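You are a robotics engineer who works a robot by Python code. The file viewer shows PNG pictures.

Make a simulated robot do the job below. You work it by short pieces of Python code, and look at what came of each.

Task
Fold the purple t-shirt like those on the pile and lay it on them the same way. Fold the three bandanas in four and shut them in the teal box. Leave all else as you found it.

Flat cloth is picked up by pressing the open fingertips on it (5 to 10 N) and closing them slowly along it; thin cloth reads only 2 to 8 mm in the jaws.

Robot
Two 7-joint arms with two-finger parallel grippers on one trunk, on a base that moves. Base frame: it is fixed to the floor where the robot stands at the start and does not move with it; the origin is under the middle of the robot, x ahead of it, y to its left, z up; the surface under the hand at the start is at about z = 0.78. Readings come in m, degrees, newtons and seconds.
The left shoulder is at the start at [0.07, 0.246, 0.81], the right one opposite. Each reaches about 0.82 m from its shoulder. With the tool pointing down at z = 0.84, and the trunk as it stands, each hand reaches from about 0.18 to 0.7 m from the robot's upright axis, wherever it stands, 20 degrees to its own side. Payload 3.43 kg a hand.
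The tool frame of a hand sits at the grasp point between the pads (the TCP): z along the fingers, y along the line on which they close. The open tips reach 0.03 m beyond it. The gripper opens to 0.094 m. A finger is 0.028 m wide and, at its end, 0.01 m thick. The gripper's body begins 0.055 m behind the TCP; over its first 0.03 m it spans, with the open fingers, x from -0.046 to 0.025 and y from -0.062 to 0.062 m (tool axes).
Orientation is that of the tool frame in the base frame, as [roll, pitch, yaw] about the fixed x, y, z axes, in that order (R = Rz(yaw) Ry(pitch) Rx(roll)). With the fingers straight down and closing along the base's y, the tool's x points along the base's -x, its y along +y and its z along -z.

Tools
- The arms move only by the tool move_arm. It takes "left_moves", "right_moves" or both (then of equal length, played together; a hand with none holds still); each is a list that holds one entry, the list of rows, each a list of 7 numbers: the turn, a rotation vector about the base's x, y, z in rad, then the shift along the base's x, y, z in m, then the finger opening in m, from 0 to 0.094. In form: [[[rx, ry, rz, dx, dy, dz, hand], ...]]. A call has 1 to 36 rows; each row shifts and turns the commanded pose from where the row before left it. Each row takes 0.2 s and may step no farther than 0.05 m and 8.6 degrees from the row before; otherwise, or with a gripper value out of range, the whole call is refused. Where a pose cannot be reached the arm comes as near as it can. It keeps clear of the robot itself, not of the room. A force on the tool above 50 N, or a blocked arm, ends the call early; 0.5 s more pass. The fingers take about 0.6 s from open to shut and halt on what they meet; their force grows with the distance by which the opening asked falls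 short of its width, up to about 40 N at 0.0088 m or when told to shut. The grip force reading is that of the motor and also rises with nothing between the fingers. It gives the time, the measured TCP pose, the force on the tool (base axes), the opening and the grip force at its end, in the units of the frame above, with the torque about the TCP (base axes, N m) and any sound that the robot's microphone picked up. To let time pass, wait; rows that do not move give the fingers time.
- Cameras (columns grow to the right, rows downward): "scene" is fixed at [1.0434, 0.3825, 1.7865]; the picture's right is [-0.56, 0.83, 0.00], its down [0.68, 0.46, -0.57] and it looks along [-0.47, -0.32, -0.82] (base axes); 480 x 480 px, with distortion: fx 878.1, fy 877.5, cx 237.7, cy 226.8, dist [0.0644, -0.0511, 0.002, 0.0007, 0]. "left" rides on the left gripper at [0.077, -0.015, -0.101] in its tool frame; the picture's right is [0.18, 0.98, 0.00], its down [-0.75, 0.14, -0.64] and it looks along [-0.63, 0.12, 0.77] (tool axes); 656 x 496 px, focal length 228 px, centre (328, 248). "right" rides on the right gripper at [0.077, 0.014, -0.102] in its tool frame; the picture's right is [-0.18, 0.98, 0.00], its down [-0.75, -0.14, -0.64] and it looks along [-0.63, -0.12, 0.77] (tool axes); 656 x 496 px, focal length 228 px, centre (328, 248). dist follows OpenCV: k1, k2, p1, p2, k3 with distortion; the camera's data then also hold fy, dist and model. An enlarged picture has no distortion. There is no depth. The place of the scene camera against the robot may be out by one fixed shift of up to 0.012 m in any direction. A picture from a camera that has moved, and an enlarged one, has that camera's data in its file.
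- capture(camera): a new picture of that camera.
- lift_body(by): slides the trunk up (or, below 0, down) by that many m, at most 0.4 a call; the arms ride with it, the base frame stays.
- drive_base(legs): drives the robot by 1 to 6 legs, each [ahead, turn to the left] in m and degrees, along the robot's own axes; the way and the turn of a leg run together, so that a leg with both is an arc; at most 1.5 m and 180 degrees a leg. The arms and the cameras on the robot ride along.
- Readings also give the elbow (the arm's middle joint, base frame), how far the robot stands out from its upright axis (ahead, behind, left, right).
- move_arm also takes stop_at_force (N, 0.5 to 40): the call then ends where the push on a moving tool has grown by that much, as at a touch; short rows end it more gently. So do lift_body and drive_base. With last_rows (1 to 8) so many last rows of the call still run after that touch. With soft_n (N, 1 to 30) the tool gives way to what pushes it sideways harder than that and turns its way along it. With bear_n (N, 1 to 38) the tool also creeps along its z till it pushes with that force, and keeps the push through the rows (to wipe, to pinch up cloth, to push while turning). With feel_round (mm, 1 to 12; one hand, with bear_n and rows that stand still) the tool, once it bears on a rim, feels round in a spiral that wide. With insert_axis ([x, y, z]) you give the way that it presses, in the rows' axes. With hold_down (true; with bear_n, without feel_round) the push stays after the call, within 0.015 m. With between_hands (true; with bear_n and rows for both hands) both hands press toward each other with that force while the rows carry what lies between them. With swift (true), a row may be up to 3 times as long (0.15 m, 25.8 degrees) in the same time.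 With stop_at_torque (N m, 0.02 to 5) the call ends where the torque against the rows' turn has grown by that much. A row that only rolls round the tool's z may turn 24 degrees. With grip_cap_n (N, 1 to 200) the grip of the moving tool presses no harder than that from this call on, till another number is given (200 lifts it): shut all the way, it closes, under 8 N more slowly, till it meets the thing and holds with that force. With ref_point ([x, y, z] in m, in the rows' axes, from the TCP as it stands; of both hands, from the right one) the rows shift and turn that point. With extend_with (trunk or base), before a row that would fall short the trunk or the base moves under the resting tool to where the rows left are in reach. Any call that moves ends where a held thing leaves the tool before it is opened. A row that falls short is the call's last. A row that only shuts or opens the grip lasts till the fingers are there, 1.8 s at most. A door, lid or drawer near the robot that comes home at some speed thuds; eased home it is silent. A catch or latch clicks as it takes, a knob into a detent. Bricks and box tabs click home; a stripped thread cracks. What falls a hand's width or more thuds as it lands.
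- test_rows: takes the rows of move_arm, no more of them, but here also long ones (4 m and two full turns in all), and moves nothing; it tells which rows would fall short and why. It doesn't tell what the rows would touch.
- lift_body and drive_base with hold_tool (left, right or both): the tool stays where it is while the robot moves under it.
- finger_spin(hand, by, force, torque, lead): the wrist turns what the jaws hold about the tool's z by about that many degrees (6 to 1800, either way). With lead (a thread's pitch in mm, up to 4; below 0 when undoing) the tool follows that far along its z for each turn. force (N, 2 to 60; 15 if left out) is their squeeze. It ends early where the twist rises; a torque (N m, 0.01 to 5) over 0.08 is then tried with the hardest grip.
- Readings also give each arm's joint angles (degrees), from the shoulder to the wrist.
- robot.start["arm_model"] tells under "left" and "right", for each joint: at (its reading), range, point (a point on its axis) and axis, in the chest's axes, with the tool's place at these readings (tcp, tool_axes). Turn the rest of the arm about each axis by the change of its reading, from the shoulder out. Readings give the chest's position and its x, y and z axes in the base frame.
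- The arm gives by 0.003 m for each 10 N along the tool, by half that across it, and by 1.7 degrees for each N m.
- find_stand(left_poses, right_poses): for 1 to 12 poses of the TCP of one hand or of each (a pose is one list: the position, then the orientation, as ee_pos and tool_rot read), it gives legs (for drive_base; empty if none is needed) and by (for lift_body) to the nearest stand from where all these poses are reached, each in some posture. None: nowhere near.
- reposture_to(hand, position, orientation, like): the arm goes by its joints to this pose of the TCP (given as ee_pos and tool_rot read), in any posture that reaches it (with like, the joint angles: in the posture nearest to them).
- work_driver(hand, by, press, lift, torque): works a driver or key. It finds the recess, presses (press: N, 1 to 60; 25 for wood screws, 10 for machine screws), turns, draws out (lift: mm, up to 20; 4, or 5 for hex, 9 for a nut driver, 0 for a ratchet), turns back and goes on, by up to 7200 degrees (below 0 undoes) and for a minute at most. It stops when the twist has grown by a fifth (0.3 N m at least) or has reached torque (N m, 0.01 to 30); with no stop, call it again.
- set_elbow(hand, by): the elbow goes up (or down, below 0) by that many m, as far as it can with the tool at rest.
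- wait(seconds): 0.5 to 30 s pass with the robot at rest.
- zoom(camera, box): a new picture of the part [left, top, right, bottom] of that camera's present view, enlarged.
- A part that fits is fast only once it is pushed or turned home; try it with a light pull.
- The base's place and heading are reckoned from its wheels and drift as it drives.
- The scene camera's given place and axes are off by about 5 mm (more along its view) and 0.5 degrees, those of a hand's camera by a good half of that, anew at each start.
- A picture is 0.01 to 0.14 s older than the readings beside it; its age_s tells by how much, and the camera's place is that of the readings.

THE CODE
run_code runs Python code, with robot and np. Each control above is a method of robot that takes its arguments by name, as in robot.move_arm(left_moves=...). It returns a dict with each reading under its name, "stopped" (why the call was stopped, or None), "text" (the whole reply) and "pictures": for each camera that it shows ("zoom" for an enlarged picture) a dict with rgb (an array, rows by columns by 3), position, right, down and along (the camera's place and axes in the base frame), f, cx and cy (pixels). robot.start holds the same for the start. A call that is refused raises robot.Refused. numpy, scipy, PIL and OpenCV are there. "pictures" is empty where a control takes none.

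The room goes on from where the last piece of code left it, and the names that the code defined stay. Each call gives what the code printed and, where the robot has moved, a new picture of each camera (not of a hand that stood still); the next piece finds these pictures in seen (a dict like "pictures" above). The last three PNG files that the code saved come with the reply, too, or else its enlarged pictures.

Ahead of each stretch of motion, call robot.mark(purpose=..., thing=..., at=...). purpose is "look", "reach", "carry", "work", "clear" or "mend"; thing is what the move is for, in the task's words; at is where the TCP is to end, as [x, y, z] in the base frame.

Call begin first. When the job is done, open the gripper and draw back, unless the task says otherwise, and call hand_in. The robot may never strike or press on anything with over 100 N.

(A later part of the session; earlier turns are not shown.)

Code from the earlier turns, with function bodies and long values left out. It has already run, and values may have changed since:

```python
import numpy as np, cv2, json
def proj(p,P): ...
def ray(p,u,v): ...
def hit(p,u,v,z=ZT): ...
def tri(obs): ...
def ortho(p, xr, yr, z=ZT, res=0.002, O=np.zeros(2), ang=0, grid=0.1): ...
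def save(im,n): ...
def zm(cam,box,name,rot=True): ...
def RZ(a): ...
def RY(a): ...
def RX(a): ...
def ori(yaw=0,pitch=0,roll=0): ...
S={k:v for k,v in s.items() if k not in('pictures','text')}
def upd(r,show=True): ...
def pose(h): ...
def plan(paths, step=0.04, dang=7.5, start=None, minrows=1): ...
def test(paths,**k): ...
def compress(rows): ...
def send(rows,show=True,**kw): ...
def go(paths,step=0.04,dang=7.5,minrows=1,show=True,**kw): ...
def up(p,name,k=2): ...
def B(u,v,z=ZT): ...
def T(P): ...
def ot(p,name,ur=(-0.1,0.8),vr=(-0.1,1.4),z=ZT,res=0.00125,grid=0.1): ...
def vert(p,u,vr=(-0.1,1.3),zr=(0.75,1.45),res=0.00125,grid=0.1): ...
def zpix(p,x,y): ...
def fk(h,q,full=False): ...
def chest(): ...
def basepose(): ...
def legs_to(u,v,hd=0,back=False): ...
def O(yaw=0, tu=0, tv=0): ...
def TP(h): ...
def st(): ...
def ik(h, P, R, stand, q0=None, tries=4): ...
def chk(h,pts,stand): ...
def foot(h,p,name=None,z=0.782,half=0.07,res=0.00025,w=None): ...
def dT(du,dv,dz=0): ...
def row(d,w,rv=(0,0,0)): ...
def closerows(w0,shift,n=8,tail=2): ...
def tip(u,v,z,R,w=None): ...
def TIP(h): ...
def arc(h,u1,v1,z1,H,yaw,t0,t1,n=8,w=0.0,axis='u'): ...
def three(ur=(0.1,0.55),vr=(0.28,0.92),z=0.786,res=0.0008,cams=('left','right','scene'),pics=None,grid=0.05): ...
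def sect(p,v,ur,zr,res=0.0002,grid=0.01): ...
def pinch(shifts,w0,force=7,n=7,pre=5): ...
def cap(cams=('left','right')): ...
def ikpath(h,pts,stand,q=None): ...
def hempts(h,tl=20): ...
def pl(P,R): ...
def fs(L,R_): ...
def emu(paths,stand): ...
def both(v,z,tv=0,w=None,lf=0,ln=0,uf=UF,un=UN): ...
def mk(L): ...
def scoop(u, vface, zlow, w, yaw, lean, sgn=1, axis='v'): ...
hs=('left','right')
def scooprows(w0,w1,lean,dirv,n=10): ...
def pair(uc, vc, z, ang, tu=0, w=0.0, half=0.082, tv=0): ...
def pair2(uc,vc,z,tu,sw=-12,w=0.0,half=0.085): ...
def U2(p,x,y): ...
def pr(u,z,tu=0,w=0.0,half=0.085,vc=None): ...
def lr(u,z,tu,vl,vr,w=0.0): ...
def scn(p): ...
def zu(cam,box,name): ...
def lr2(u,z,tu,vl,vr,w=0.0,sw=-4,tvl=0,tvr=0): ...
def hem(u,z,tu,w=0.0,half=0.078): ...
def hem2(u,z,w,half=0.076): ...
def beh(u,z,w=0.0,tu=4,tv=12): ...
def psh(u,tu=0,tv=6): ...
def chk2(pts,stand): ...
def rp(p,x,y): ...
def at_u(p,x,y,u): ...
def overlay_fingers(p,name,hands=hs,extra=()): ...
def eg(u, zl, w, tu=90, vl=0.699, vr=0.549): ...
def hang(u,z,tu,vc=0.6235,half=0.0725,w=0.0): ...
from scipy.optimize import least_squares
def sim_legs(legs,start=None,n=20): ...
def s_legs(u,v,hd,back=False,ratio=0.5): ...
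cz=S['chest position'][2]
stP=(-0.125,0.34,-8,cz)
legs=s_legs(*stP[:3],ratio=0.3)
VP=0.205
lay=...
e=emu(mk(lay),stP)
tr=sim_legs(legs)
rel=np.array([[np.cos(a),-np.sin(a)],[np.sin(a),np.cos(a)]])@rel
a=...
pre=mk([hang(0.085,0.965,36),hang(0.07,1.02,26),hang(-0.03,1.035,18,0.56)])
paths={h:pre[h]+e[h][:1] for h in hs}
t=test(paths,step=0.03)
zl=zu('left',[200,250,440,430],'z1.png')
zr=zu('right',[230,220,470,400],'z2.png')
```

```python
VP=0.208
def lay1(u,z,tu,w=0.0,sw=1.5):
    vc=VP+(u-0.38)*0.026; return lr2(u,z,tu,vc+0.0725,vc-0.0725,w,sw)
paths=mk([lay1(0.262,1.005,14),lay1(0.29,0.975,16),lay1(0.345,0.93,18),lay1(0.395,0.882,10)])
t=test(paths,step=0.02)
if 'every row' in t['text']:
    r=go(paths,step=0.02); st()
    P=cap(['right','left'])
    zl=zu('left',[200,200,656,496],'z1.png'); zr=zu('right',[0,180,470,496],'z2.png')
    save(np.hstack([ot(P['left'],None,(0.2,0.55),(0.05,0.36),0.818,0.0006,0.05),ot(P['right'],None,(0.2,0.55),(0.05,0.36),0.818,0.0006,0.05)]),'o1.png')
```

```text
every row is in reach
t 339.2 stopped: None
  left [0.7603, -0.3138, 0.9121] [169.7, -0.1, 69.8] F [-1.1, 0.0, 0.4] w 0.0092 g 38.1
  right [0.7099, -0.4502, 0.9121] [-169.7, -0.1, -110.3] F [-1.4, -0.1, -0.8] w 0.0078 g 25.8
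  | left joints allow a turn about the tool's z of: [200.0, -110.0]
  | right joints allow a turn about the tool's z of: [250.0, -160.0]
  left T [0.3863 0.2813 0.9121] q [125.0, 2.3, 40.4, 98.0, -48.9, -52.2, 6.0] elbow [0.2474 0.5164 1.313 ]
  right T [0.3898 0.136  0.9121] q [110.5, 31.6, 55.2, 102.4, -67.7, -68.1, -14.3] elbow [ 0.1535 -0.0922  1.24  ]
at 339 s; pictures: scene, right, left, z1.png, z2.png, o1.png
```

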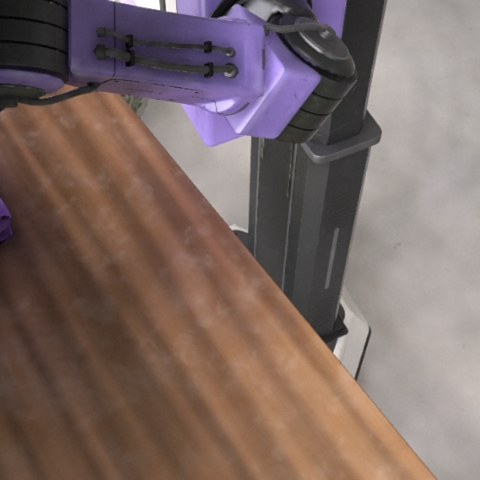

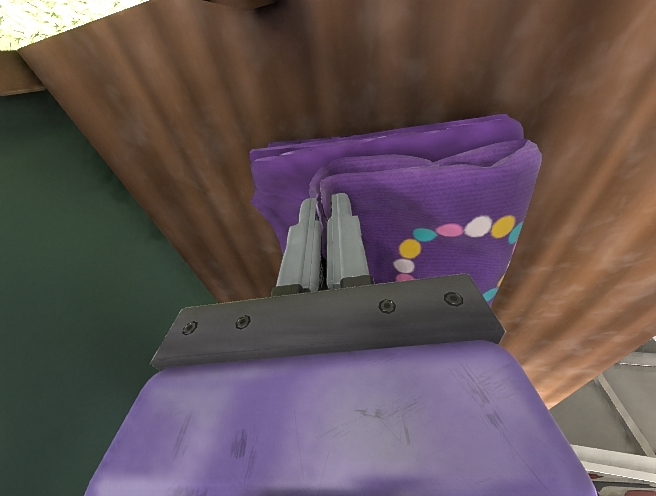

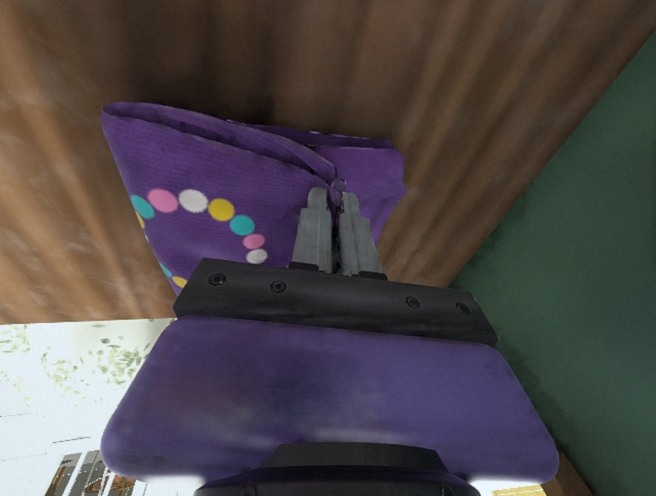

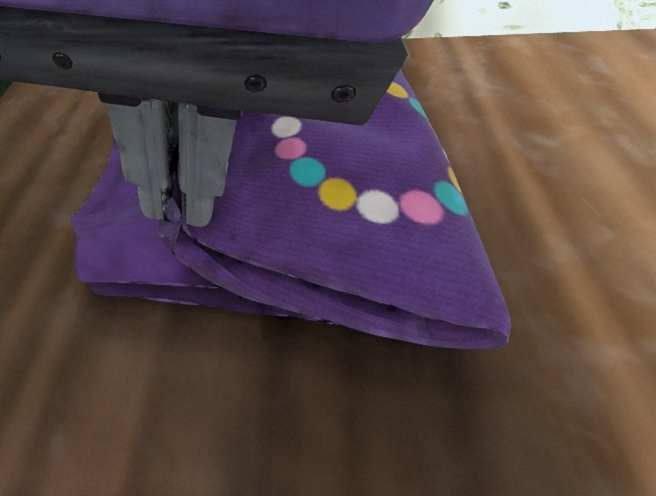

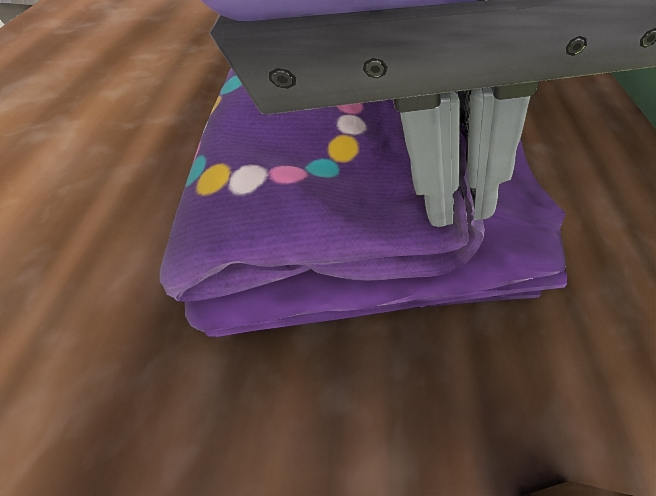

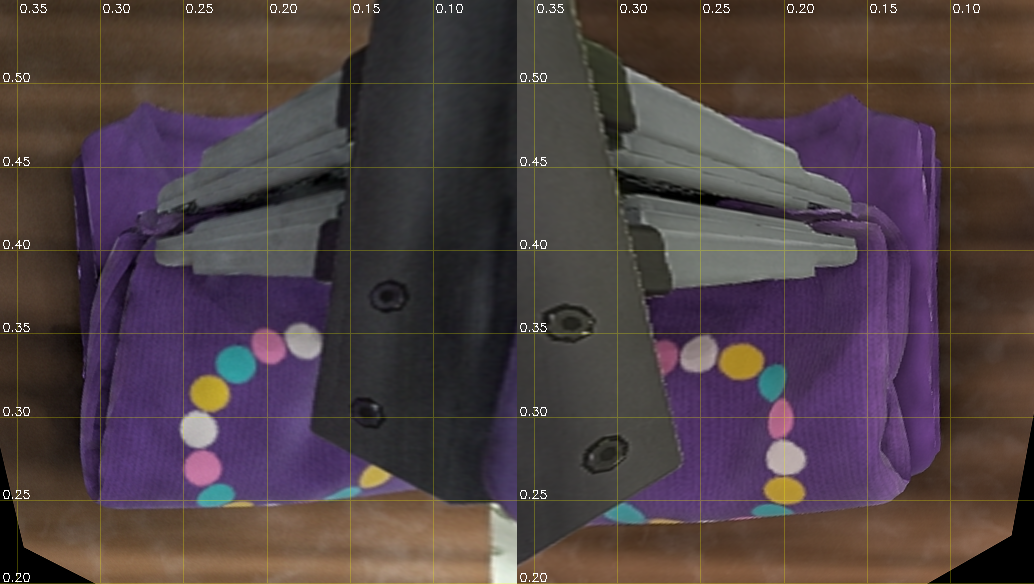

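```python
VP=0.201
paths=mk([lay1(0.418,0.858,-5),lay1(0.433,0.838,-20)])
t=test(paths,step=0.015)
b=basepose()
chk2([lay1(0.418,0.858,-5),lay1(0.433,0.838,-20),lay1(0.47,0.838,-10)],(*b,S['chest position'][2]))
if 'every row' in t['text']:
    r=go(paths,step=0.015); st()
    P=cap(['right','left'])
    zl=zu('left',[200,200,656,496],'z1.png'); zr=zu('right',[0,180,470,496],'z2.png')
    save(np.hstack([ot(P['left'],None,(0.2,0.55),(0.05,0.36),0.822,0.0006,0.05),ot(P['right'],None,(0.2,0.55),(0.05,0.36),0.822,0.0006,0.05)]),'o1.png')
```

```text
every row is in reach
  left (np.float64(-0.1024), np.float64(0.3312), np.float64(-8.631314686431704), 1.1651) [0.0, 0.0, 0.0] [ 98.  -2.  46.  51. -20. -83. -19.] elbow [0.36 0.22 0.02]
  right (np.float64(-0.1024), np.float64(0.3312), np.float64(-8.631314686431704), 1.1651) [0.0, 0.0, 0.0] [ 92.   9.  59.  49. -34. -94. -38.] elbow [ 0.36 -0.26 -0.  ]
t 341.0 stopped: None
  left [0.8091, -0.3403, 0.8667] [-159.7, 0.3, 69.8] F [-0.8, -0.5, 2.3] w 0.0089 g 37.9
  right [0.7594, -0.4761, 0.8666] [159.8, 0.4, -110.1] F [-1.2, 0.9, 2.9] w 0.0078 g 25.6
  | left joints allow a turn about the tool's z of: [170.0, -210.0]
  | right joints allow a turn about the tool's z of: [230.0, -150.0]
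  left T [0.4415 0.2747 0.8667] q [95.1, -0.7, 49.5, 48.5, -12.7, -93.8, -17.2] elbow [0.2839 0.4922 1.173 ]
  right T [0.4454 0.1302 0.8666] q [90.3, 7.0, 59.6, 45.0, -25.3, -106.4, -34.5] elbow [0.2126 0.0216 1.152 ]
at 341 s; pictures: scene, right, left, z1.png, z2.png, o1.png
```

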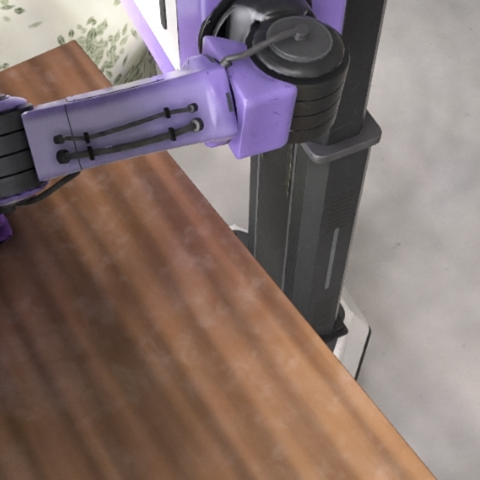

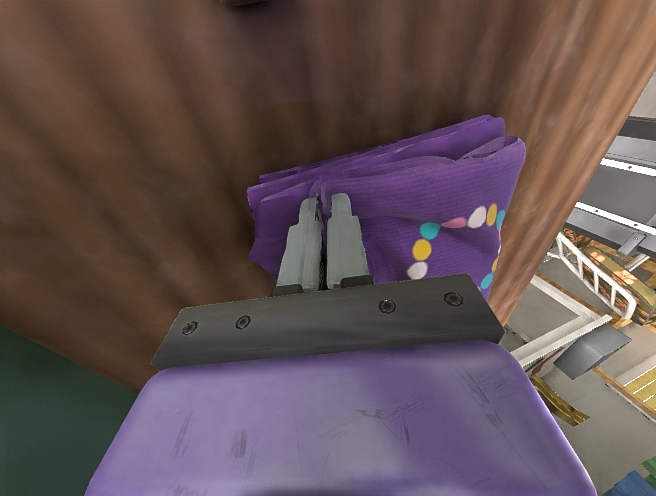

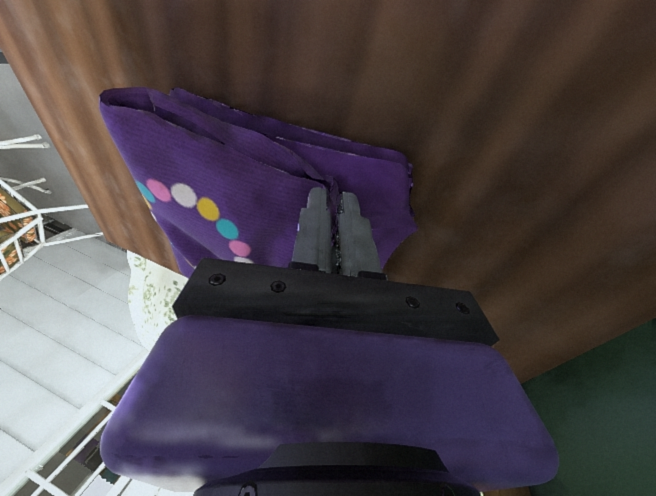

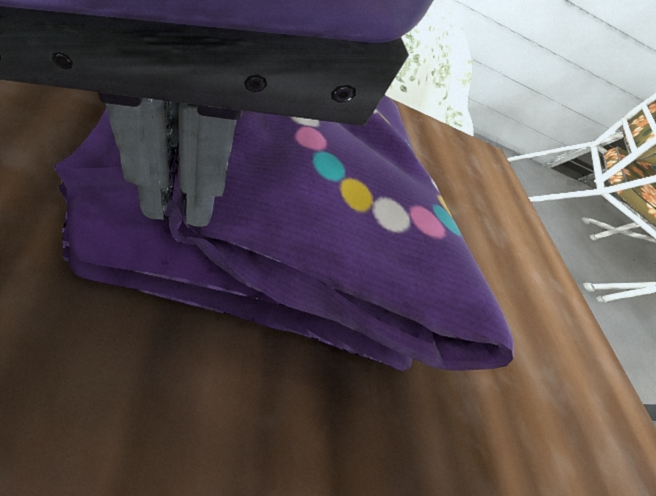

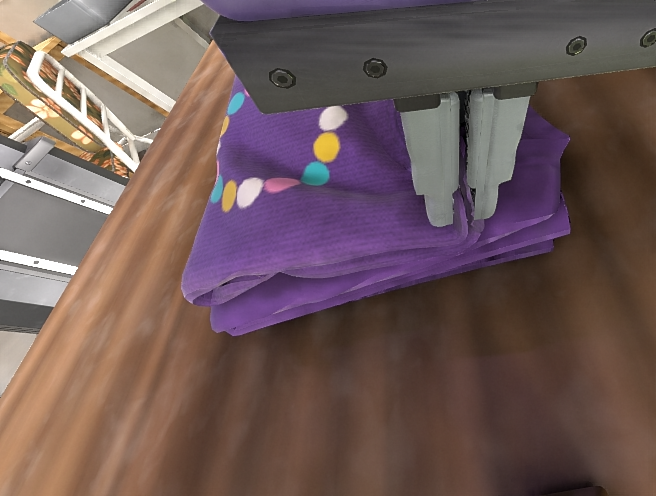

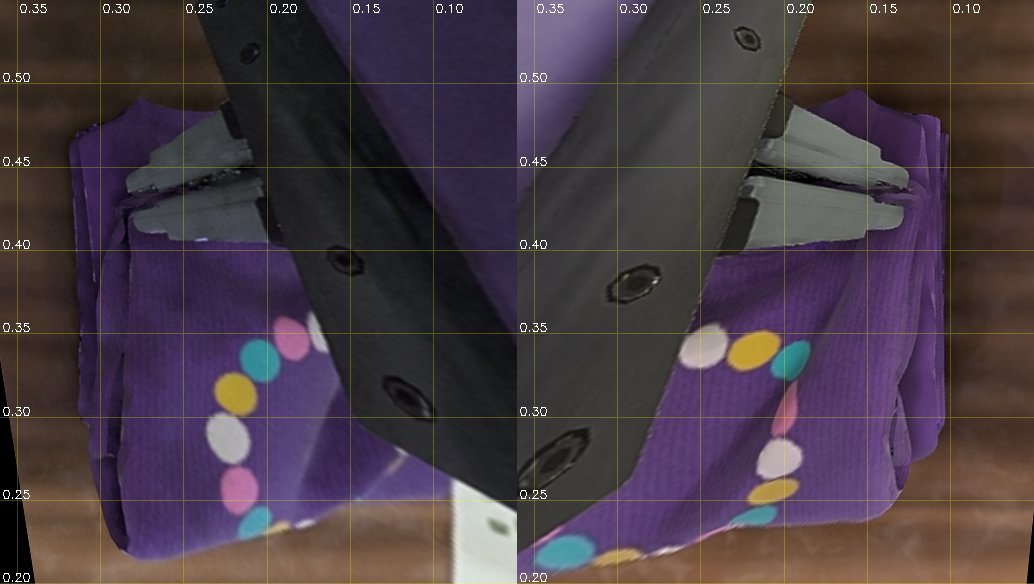

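```python
zs=zu('scene',[0,190,80,270],'z3.png')
def at_z(p,x,y,z,rot=True):
    H,W=p['rgb'].shape[:2]
    return T(hit(p,W-1-x,H-1-y,z)) if rot else T(hit(p,x,y,z))
for z in (0.812,0.82,0.83,0.84): print(z,at_z(zl,511,358,z),at_z(zr,185,295,z),'pile',at_z(zl,408,366,z),at_z(zr,213,322,z))
```

```text
0.812 [0.2053 0.2843 0.812 ] [0.2319 0.1421 0.812 ] pile [0.287  0.3077 0.812 ] [0.265  0.1186 0.812 ]
0.82 [0.2186 0.2879 0.82  ] [0.2442 0.1375 0.82  ] pile [0.2961 0.3101 0.82  ] [0.2756 0.1152 0.82  ]
0.83 [0.2351 0.2924 0.83  ] [0.2596 0.1318 0.83  ] pile [0.3073 0.313  0.83  ] [0.2888 0.111  0.83  ]
0.84 [0.2516 0.2968 0.84  ] [0.275 0.126 0.84 ] pile [0.3186 0.3159 0.84  ] [0.3021 0.1068 0.84  ]
at 341 s; pictures: z3.png
```

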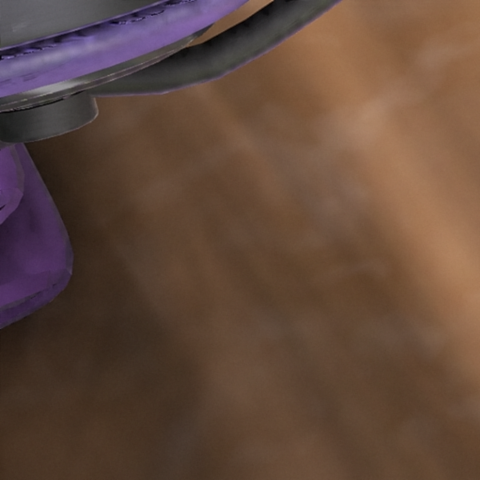

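```python
q=scn(zs)
for z in (0.79,0.81,0.83,0.84,0.85): print(z,at_z(q,70,250,z,False),at_z(q,22,185,z,False))
X,e_=tri([(q,20,195),rp(zl,511,358)]);print(T(X),e_)
```

```text
0.79 [0.255  0.2952 0.79  ] [0.2562 0.2724 0.79  ]
0.81 [0.2575 0.3101 0.81  ] [0.2587 0.2877 0.81  ]
0.83 [0.26  0.325 0.83 ] [0.2612 0.3031 0.83  ]
0.84 [0.2612 0.3324 0.84  ] [0.2624 0.3107 0.84  ]
0.85 [0.2625 0.3399 0.85  ] [0.2637 0.3184 0.85  ]
[0.2624 0.305  0.8414] [0.007239266325180675, 0.00723926632518071]
at 341 s; pictures: none, as the robot has not moved
```

```python
robot.mark(purpose='clear',thing='purple t-shirt on the pile',at=list(map(float,B(0.47,0.205,0.91))))
paths=mk([lay1(0.446,0.843,-14,0.036),lay1(0.475,0.848,-2,0.05),lay1(0.508,0.853,12,0.05),lay1(0.505,0.88,16,0.04)])
t=test(paths,step=0.012)
if 'every row' in t['text']:
    r=go(paths,step=0.012); st()
    P=cap(['right','left'])
    zl=zu('left',[200,200,656,496],'z1.png'); zr=zu('right',[0,180,470,496],'z2.png')
    save(np.hstack([ot(P['left'],None,(0.2,0.55),(0.05,0.36),0.83,0.0006,0.05),ot(P['right'],None,(0.2,0.55),(0.05,0.36),0.83,0.0006,0.05)]),'o1.png')
```

```text
every row is in reach
t 343.4 stopped: None
  left [0.8599, -0.3582, 0.9078] [164.0, 0.0, 70.1] F [-0.9, 0.1, -0.1] w 0.0402 g 0.1
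  right [0.8101, -0.4948, 0.9081] [-164.1, -0.2, -110.3] F [-1.3, -0.1, -1.7] w 0.04 g 0.1
  | left joints allow a turn about the tool's z of: [180.0, -140.0]
  | right joints allow a turn about the tool's z of: [250.0, -150.0]
  left T [0.4953 0.2768 0.9078] q [115.3, -0.9, 37.6, 74.9, -46.4, -54.8, -6.2] elbow [0.2661 0.4991 1.268 ]
  right T [0.4994 0.1315 0.9081] q [104.3, 19.8, 55.2, 76.1, -63.1, -62.7, -29.6] elbow [ 0.1889 -0.0405  1.219 ]
at 343 s; pictures: scene, right, left, z1.png, z2.png, o1.png
```

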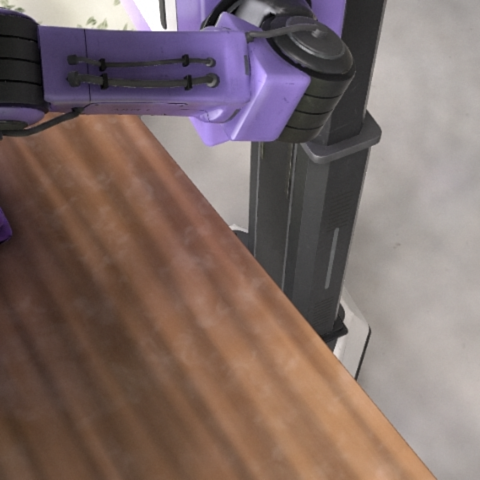

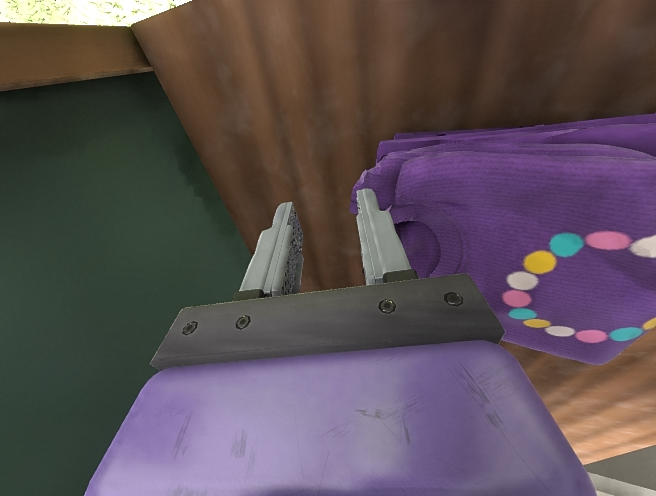

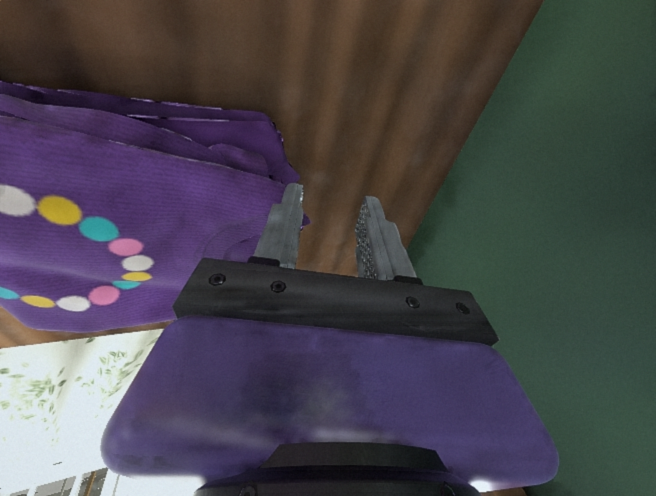

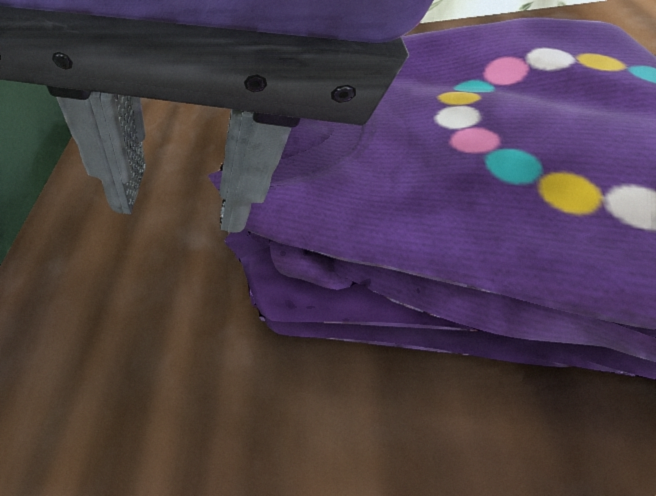

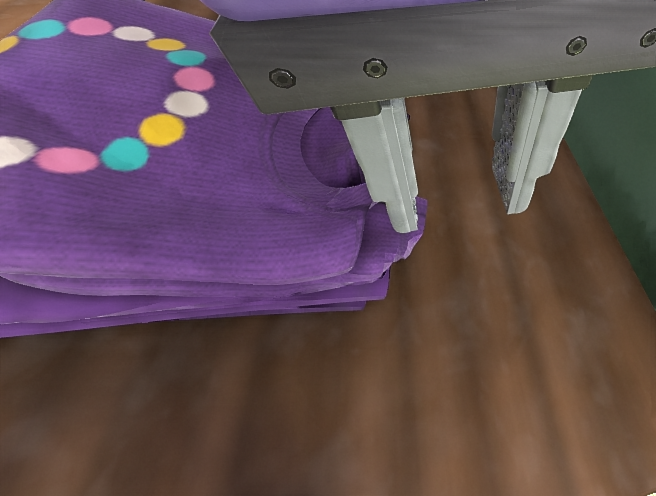

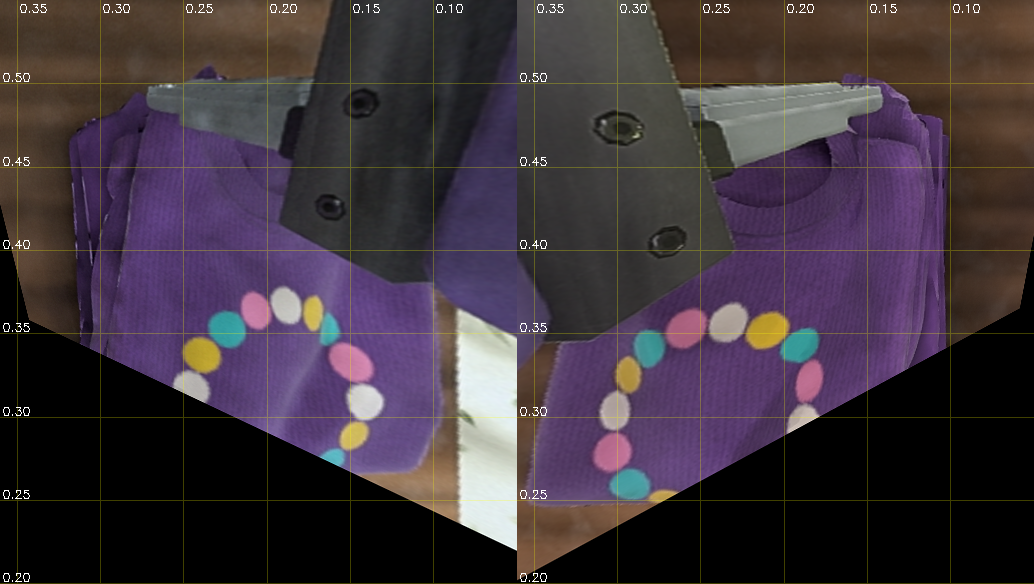

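```python
for nm,l,r_ in [('white top',(458,117),(186,104)),('pink L',(474,140),(194,78)),('yellow R',(459,98),(162,130)),('teal L',(513,166),(186,58)),('yel L',(570,193),(165,45)),('white L',(632,205),(133,34)),('teal R',(475,87),(125,154)),('pink R',(506,70),(67,160)),('white R',(550,59),(12,150))]:
    X,e_=tri([rp(zl,*l),rp(zr,*r_)]);print(nm,np.round(T(X),3),np.round(e_,4))
```

```text
white top [0.374 0.208 0.852] [0.0035 0.0035]
pink L [0.373 0.227 0.856] [0.0037 0.0037]
yellow R [0.368 0.191 0.849] [0.0035 0.0035]
teal L [0.364 0.243 0.857] [0.0036 0.0036]
yel L [0.349 0.255 0.855] [0.0037 0.0037]
white L [0.333 0.259 0.856] [0.0047 0.0047]
teal R [0.356 0.177 0.844] [0.0033 0.0033]
pink R [0.341 0.169 0.849] [0.0035 0.0035]
white R [0.325 0.169 0.854] [0.0028 0.0028]
at 343 s; pictures: none, as the robot has not moved
```

```python
robot.mark(purpose='work',thing='purple t-shirt: pat it flat on the pile',at=list(map(float,B(0.35,0.21,0.86))))
def pat(u,z,tu,w): return lr2(u,z,tu,0.268,0.156,w,1.5)
paths=mk([pat(0.44,0.888,14,0.06),pat(0.365,0.882,6,0.075),pat(0.352,0.858,0,0.075)])
t=test(paths)
if 'every row' in t['text']:
    go(paths,show=False)
    r=send({h:[row([0,0,-0.005],0.075)]*7 for h in hs},stop_at_force=4); print(TIP('left'),TIP('right'))
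    P=cap(['right','left'])
    zl=zu('left',[100,200,656,496],'z1.png'); zr=zu('right',[0,180,560,496],'z2.png')
```

```text
every row is in reach
t 347.8 stopped: stopped in row 7 (left hand): the force on the tool changed by as much as was asked; the commanded pose now lies on the row's line, as far along as the tool got
  left [0.7231, -0.314, 0.8642] [179.9, 0.1, 69.9] F [0.0, 0.0, 3.5] w 0.074 g 0.1
  right [0.684, -0.4173, 0.8639] [-179.8, -0.1, -110.3] F [-0.9, -0.3, 2.3] w 0.074 g 0.1
  | left joints allow a turn about the tool's z of: [190.0, -110.0]
  | right joints allow a turn about the tool's z of: [250.0, -160.0]
  | stopped in row 7 (left hand): the force on the tool changed by as much as was asked; the commanded pose now lies on the row's line, as far along as the tool got
[0.3519 0.2674 0.8342] [0.3537 0.1569 0.8339]
at 348 s; pictures: scene, right, left, z1.png, z2.png
```

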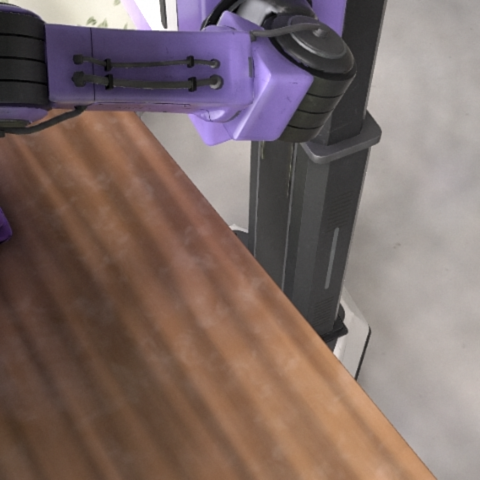

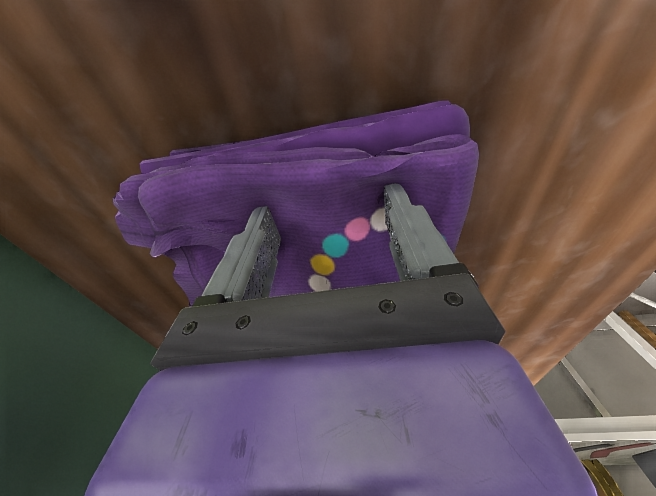

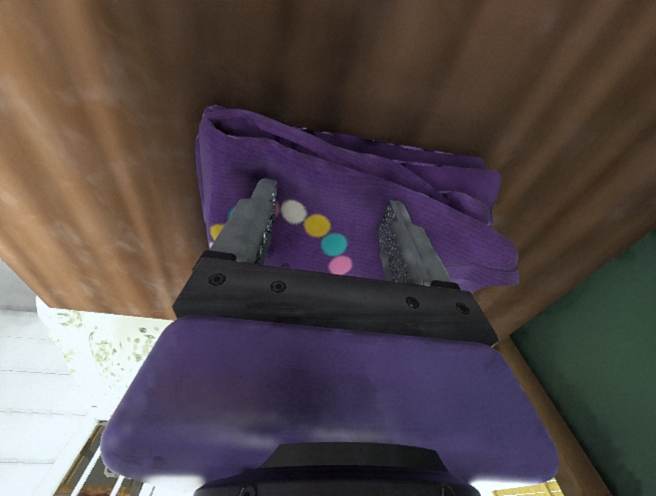

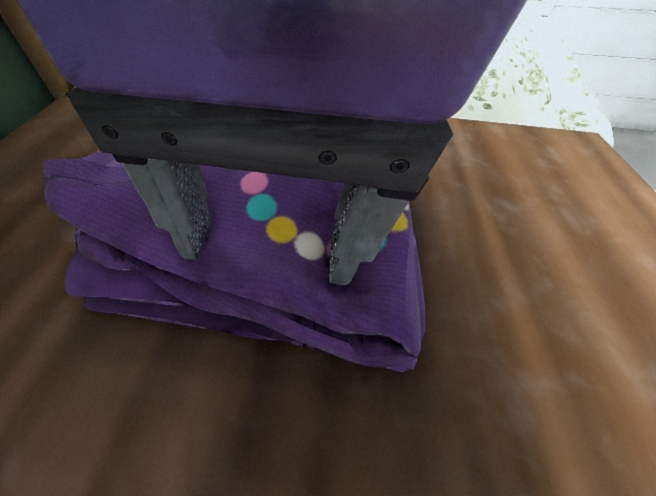

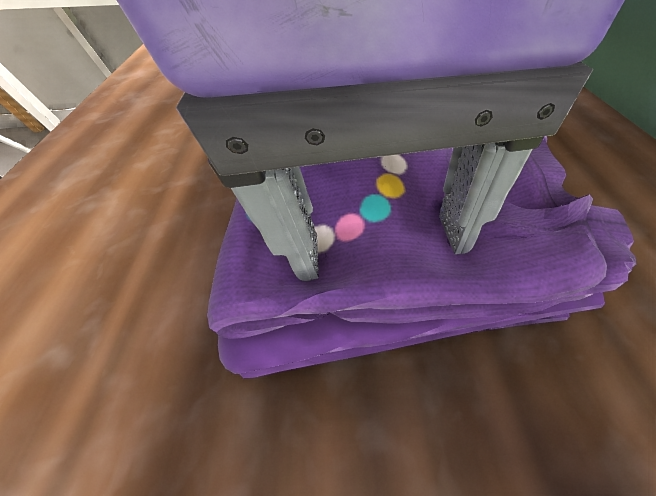

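```python
robot.mark(purpose='clear',thing='purple t-shirt on the pile',at=list(map(float,B(0.28,0.23,0.98))))
paths=mk([pat(0.35,0.87,0,0.075),lr2(0.30,0.955,12,0.285,0.165,0.06,1.5)])
t=test(paths)
if 'every row' in t['text']:
    go(paths); st()
    P=cap(['right','left'])
    zl=zu('left',[60,220,460,496],'z1.png'); zr=zu('right',[200,200,600,476],'z2.png')
    save(np.hstack([ot(P['left'],None,(0.2,0.55),(0.05,0.36),0.838,0.0006,0.05),ot(P['right'],None,(0.2,0.55),(0.05,0.36),0.838,0.0006,0.05)]),'o1.png')
```

```text
every row is in reach
t 350.3 stopped: None
  left [0.6742, -0.2747, 0.9838] [168.2, -0.3, 69.9] F [-1.2, -0.1, 0.0] w 0.0597 g 0.0
  right [0.6313, -0.3877, 0.9852] [-168.2, 0.2, -110.1] F [-0.8, -0.7, -1.5] w 0.0599 g 0.0
  | left joints allow a turn about the tool's z of: [220.0, -110.0]
  | right joints allow a turn about the tool's z of: [260.0, -180.0]
  left T [0.2919 0.2859 0.9838] q [144.3, 2.9, 46.3, 117.6, -42.6, -51.9, 15.5] elbow [0.1837 0.5277 1.39  ]
  right T [0.2937 0.165  0.9852] q [131.3, 34.4, 50.7, 125.6, -61.8, -67.1, -1.7] elbow [ 0.1041 -0.0979  1.318 ]
at 350 s; pictures: scene, right, left, z1.png, z2.png, o1.png
```

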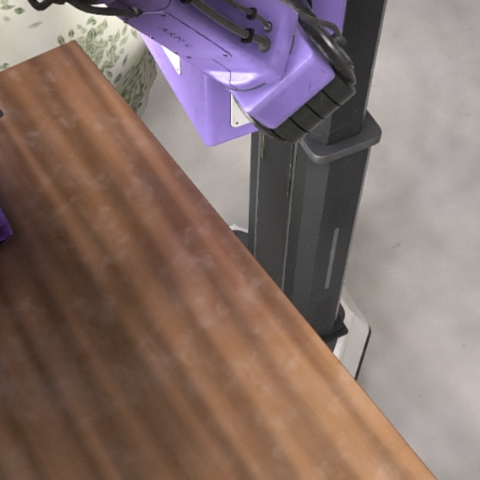

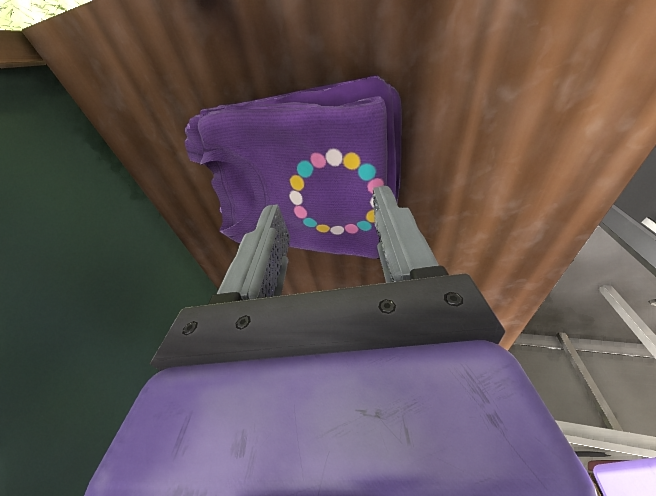

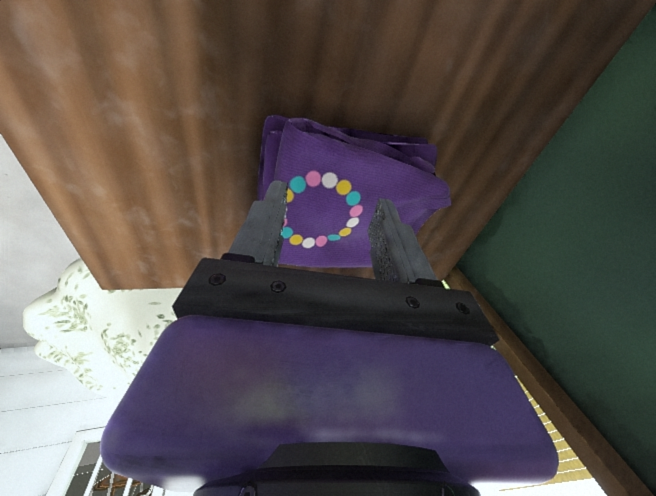

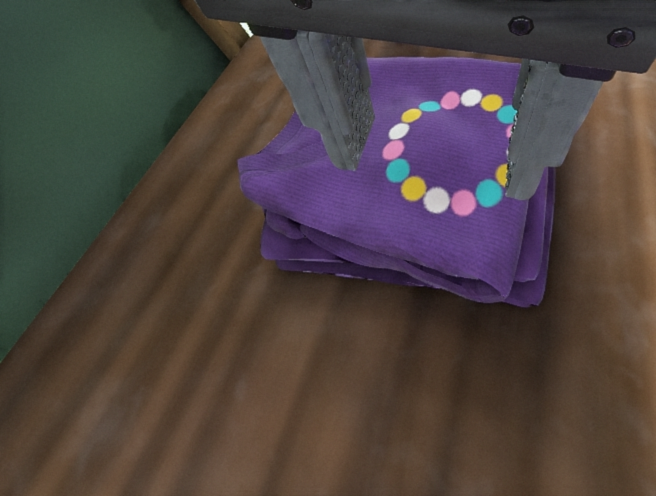

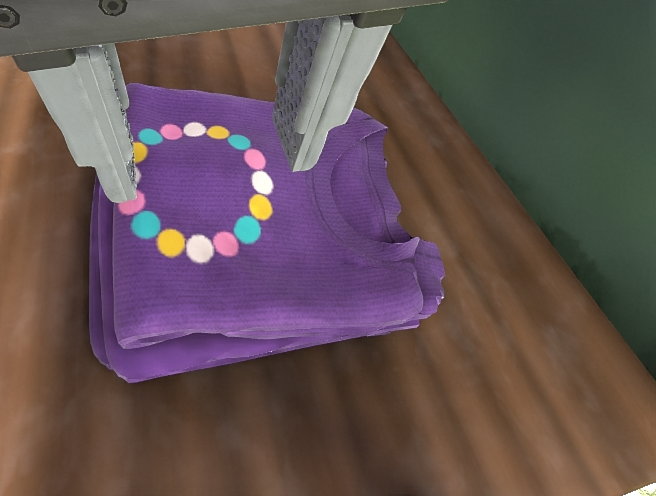

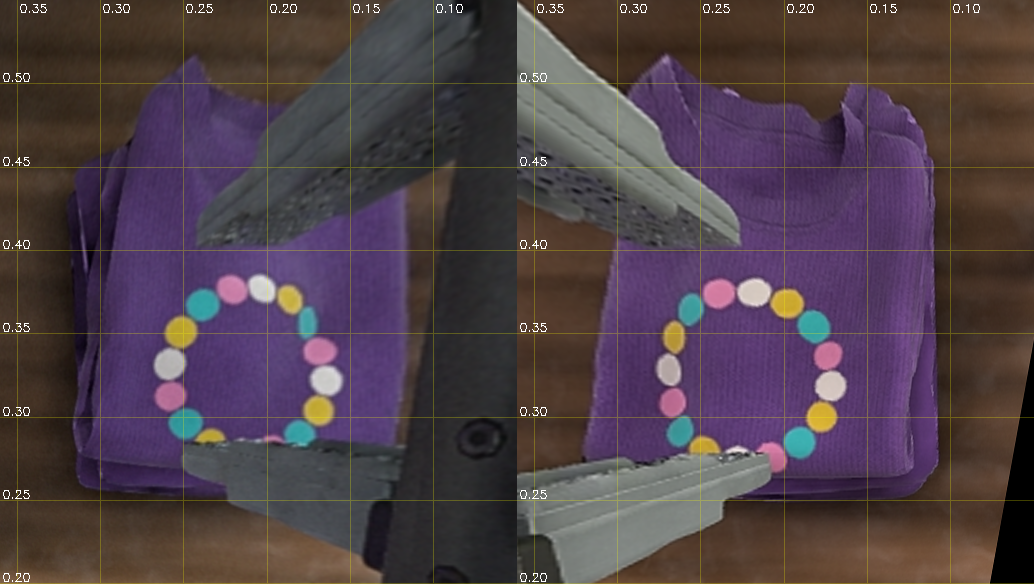

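```python
pics={}
for k,v in list(globals().items()):
    if k.startswith('_') or k=='pics': continue
    if isinstance(v,dict):
        if 'rgb' in v and 'position' in v: pics[k]=v
        else:
            for kk,vv in v.items():
                if isinstance(vv,dict) and 'rgb' in vv: pics[f'{k}.{kk}']=vv
for k,p in pics.items():
    o=T(p['position']); d=T(p['position']+p['along'])-o
    print(k,np.round(o,2),np.round(d,2),round(p['f']))
```

```text
seen.scene [0.39 1.03 1.79] [-0.32 -0.47 -0.82] 878
seen.right [0.26 0.09 1.08] [ 0.25  0.64 -0.72] 228
seen.left [0.26 0.36 1.08] [ 0.29 -0.62 -0.73] 228
p [-0.22  0.77  0.76] [ 0.77 -0.63  0.12] 468
P0.scene [0.39 1.03 1.79] [-0.32 -0.47 -0.82] 878
P0.right [-0.09  0.24  1.09] [ 0.63  0.12 -0.76] 228
P0.left [-0.19  0.6   1.12] [ 0.54  0.34 -0.77] 228
z1 [0.15 0.8  0.92] [ 0.63 -0.11 -0.77] 428
z2 [0.45 0.74 0.91] [ 0.82  0.07 -0.57] 328
z3 [0.45 0.74 0.91] [ 0.82  0.07 -0.57] 328
P1.scene [0.39 1.03 1.79] [-0.32 -0.47 -0.82] 878
P1.right [-0.01  0.28  1.32] [ 0.96 -0.09 -0.27] 228
P1.left [-0.13  0.62  1.34] [ 0.81  0.55 -0.22] 228
zp [-0.01  0.28  1.32] [ 0.96 -0.09 -0.27] 832
za [0.15 0.7  1.  ] [ 0.63  0.18 -0.76] 1132
zb [0.15 0.5  0.94] [ 0.64 -0.12 -0.76] 1070
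sc0 [0.39 1.03 1.79] [-0.32 -0.47 -0.82] 878
sc1 [0.39 1.03 1.79] [-0.32 -0.47 -0.82] 878
sc1s [0.39 1.03 1.57] [-0.32 -0.47 -0.82] 878
P.right [0.26 0.09 1.08] [ 0.25  0.64 -0.72] 228
P.left [0.26 0.36 1.08] [ 0.29 -0.62 -0.73] 228
P2.scene [0.39 1.03 1.79] [-0.32 -0.47 -0.82] 878
P2.right [0.18 0.28 1.2 ] [ 0.11  0.63 -0.77] 228
P2.left [0.18 0.83 1.2 ] [ 0.12 -0.63 -0.77] 228
zq [0.18 0.28 1.2 ] [ 0.11  0.63 -0.77] 576
zz [0.15 0.3  0.92] [ 0.11  0.63 -0.77] 629
P3.scene [0.39 1.03 1.79] [-0.32 -0.47 -0.82] 878
P3.right [0.46 0.3  0.99] [ 0.12  0.63 -0.77] 228
P3.left [0.54 0.79 0.99] [ 0.12 -0.63 -0.77] 228
cur.left [0.48 0.74 0.93] [ 0.67  0.05 -0.74] 228
cur.right [0.15 0.67 0.97] [ 0.63  0.31 -0.71] 228
cur.scene [0.39 1.03 1.79] [-0.32 -0.47 -0.82] 878
zc [0.39 1.03 1.79] [-0.32 -0.47 -0.82] 4980
pl_ [0.45 0.74 0.91] [ 0.82  0.07 -0.57] 228
pr_ [0.03 0.37 1.2 ] [ 0.26  0.7  -0.66] 228
zc2 [0.39 1.03 1.79] [-0.32 -0.47 -0.82] 3024
zd [0.16 0.72 0.98] [ 0.63 -0.12 -0.77] 1029
zl [0.26 0.36 1.08] [ 0.29 -0.62 -0.73] 374
zr [0.26 0.09 1.08] [ 0.25  0.64 -0.72] 374
zs [0.39 1.03 1.79] [-0.32 -0.47 -0.82] 5274
q [0.38 1.04 1.79] [-0.32 -0.47 -0.82] 5274
at 350 s; pictures: none, as the robot has not moved
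```

```python
for k,n in (('P0.left','a.png'),('P1.left','b.png'),('P1.right','c.png')):
    im=np.ascontiguousarray(pics[k]['rgb'][::-1,::-1]); save(cv2.resize(im,None,fx=1.5,fy=1.5,interpolation=cv2.INTER_CUBIC),n)
```

```text
at 350 s; pictures: a.png, b.png, c.png
```

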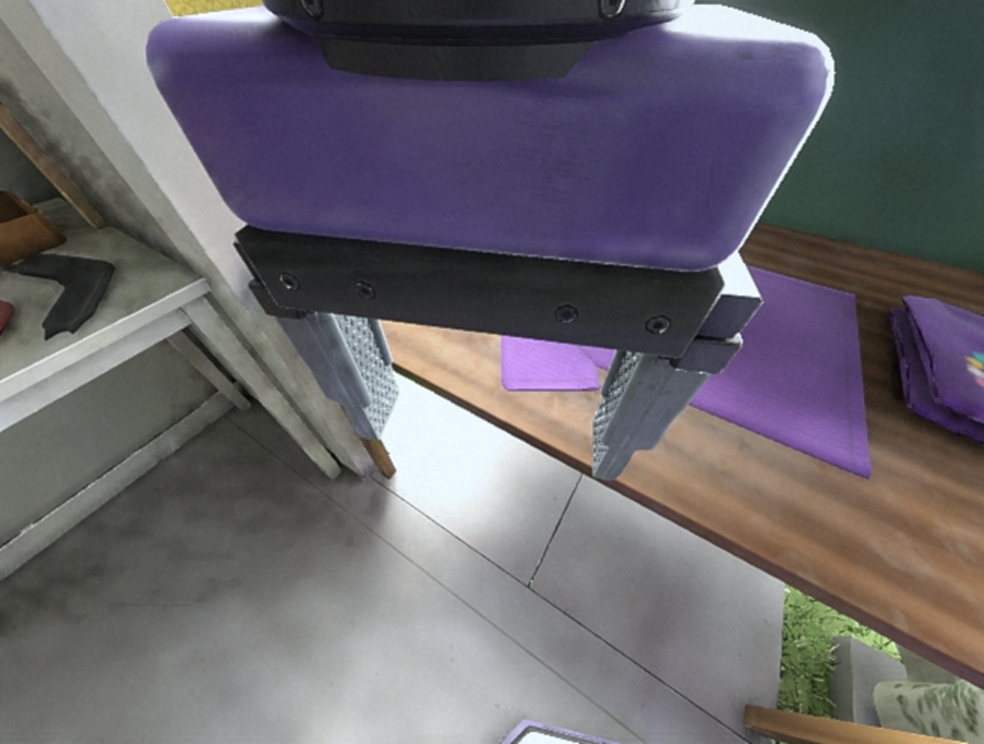

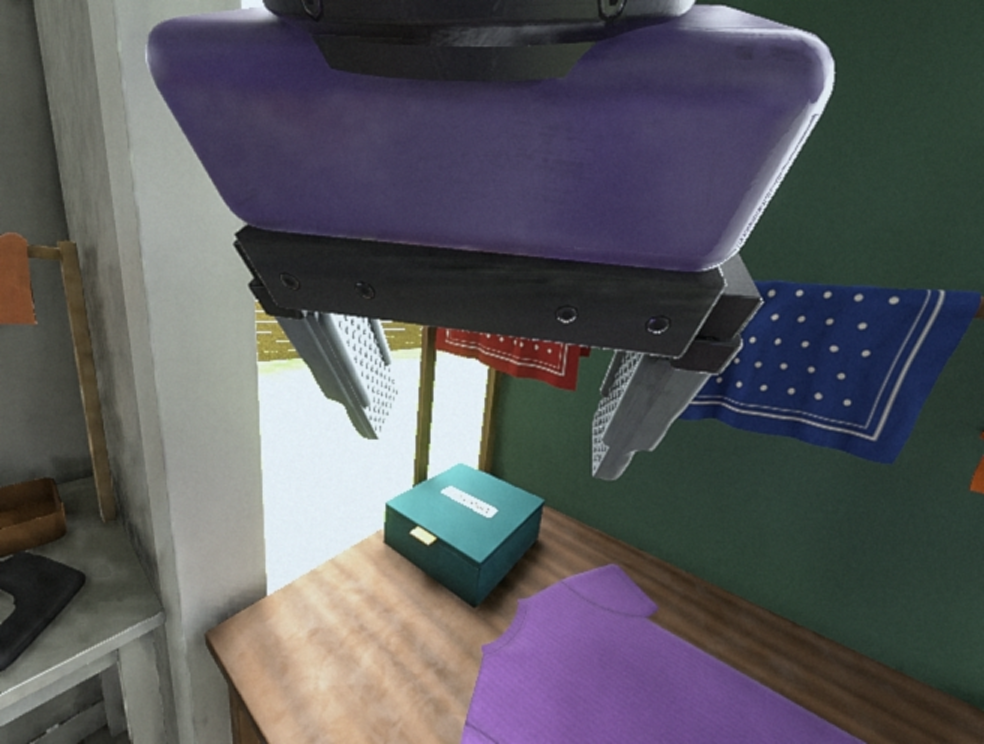

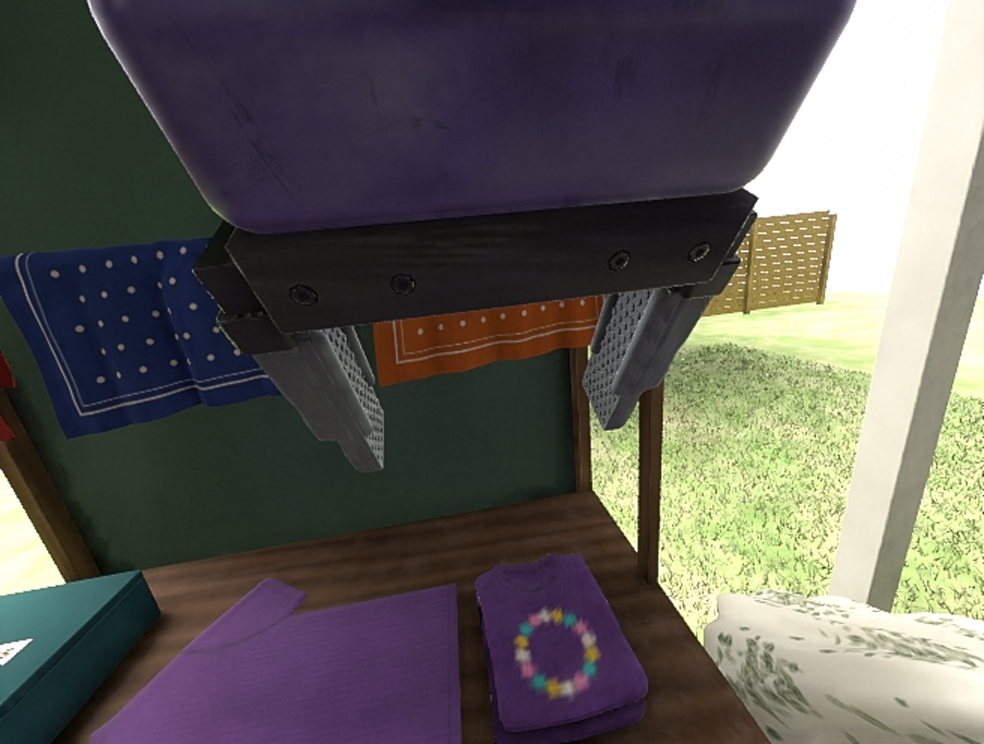

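```python
p0=pics['P0.left'];p1=pics['P1.left']
for nm,x,y in [('table leg',390,476),('pillar',362,474),('bench leg',333,477),('bench back leg',245,408)]:
    print(nm,at_z(p0,x/1.5,y/1.5,0.0))
X,e_=tri([rp(p0,207/1.5,280/1.5),rp(p1,162/1.5,613/1.5)]);print('bench corner',T(X),e_)
zb_=T(X)[2]
print(at_z(p0,0,381/1.5,zb_),at_z(p1,0,690/1.5,zb_))
print('table corner',at_z(p1,206/1.5,634/1.5,0.78))
print(S['chest position'],[k for k in robot.start.keys()])
print(robot.start['text'][:2500])
```

```text
table leg [0.026  1.1391 0.    ]
pillar [-0.0197  1.2244  0.    ]
bench leg [-0.0798  1.2994  0.    ]
bench back leg [-0.0722  1.8088  0.    ]
bench corner [-0.0253  1.3013  0.7546] [0.00015706301690551527, 0.0001570630169055127]
[-0.3034  1.3121  0.7546] [-0.1823  1.3112  0.7546]
table corner [0.0014 1.1817 0.78  ]
[0.3206, -0.0877, 1.1659] ['stopped', 'text', 'time_s', 'left_ee_pos', 'left_tool_rot', 'left_wrist_force', 'left_ft_torque', 'left_width', 'left_grasp_force', 'left_joint angles', 'left_elbow', 'right_ee_pos', 'right_tool_rot', 'right_wrist_force', 'right_ft_torque', 'right_width', 'right_grasp_force', 'right_joint angles', 'right_elbow', 'trunk travel left (down, up)', 'robot x, y, heading', 'stands out', 'chest position', 'chest axes', 'pictures', 'arm_model']
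time_s: 0.0
left_ee_pos: [0.4175, 0.209, 1.0155]
left_tool_rot: [-180.0, 0.0, 180.0]
left_wrist_force: [0.0, 0.0, 0.0]
left_ft_torque: [0.0, 0.0, 0.0]
left_width: 0.094
left_grasp_force: 0.1
left_joint angles: [159.9, 31.9, 56.8, 76.5, 25.1, -151.3, 101.3]
left_elbow: [0.174, 0.378, 1.048]
right_ee_pos: [0.3793, -0.1879, 0.9875]
right_tool_rot: [-179.8, 0.1, -179.9]
right_wrist_force: [0.0, 0.0, 0.0]
right_ft_torque: [0.0, 0.0, 0.0]
right_width: 0.094
right_grasp_force: 0.0
right_joint angles: [157.3, 39.1, 66.8, 90.2, 20.4, -147.5, 110.3]
right_elbow: [0.174, -0.408, 1.029]
trunk travel left (down, up): [-0.39, 0.45]
robot x, y, heading: [-0.0036, 0.0017, -0.3]
stands out: [0.47, 0.27, 0.46, 0.49]
chest position: [-0.0, -0.0, 0.8102]
chest axes: [[1.0, 0.0, -0.0001], [0.0, 1.0, 0.0], [0.0001, 0.0, 1.0]]
at 350 s; pictures: none, as the robot has not moved
```

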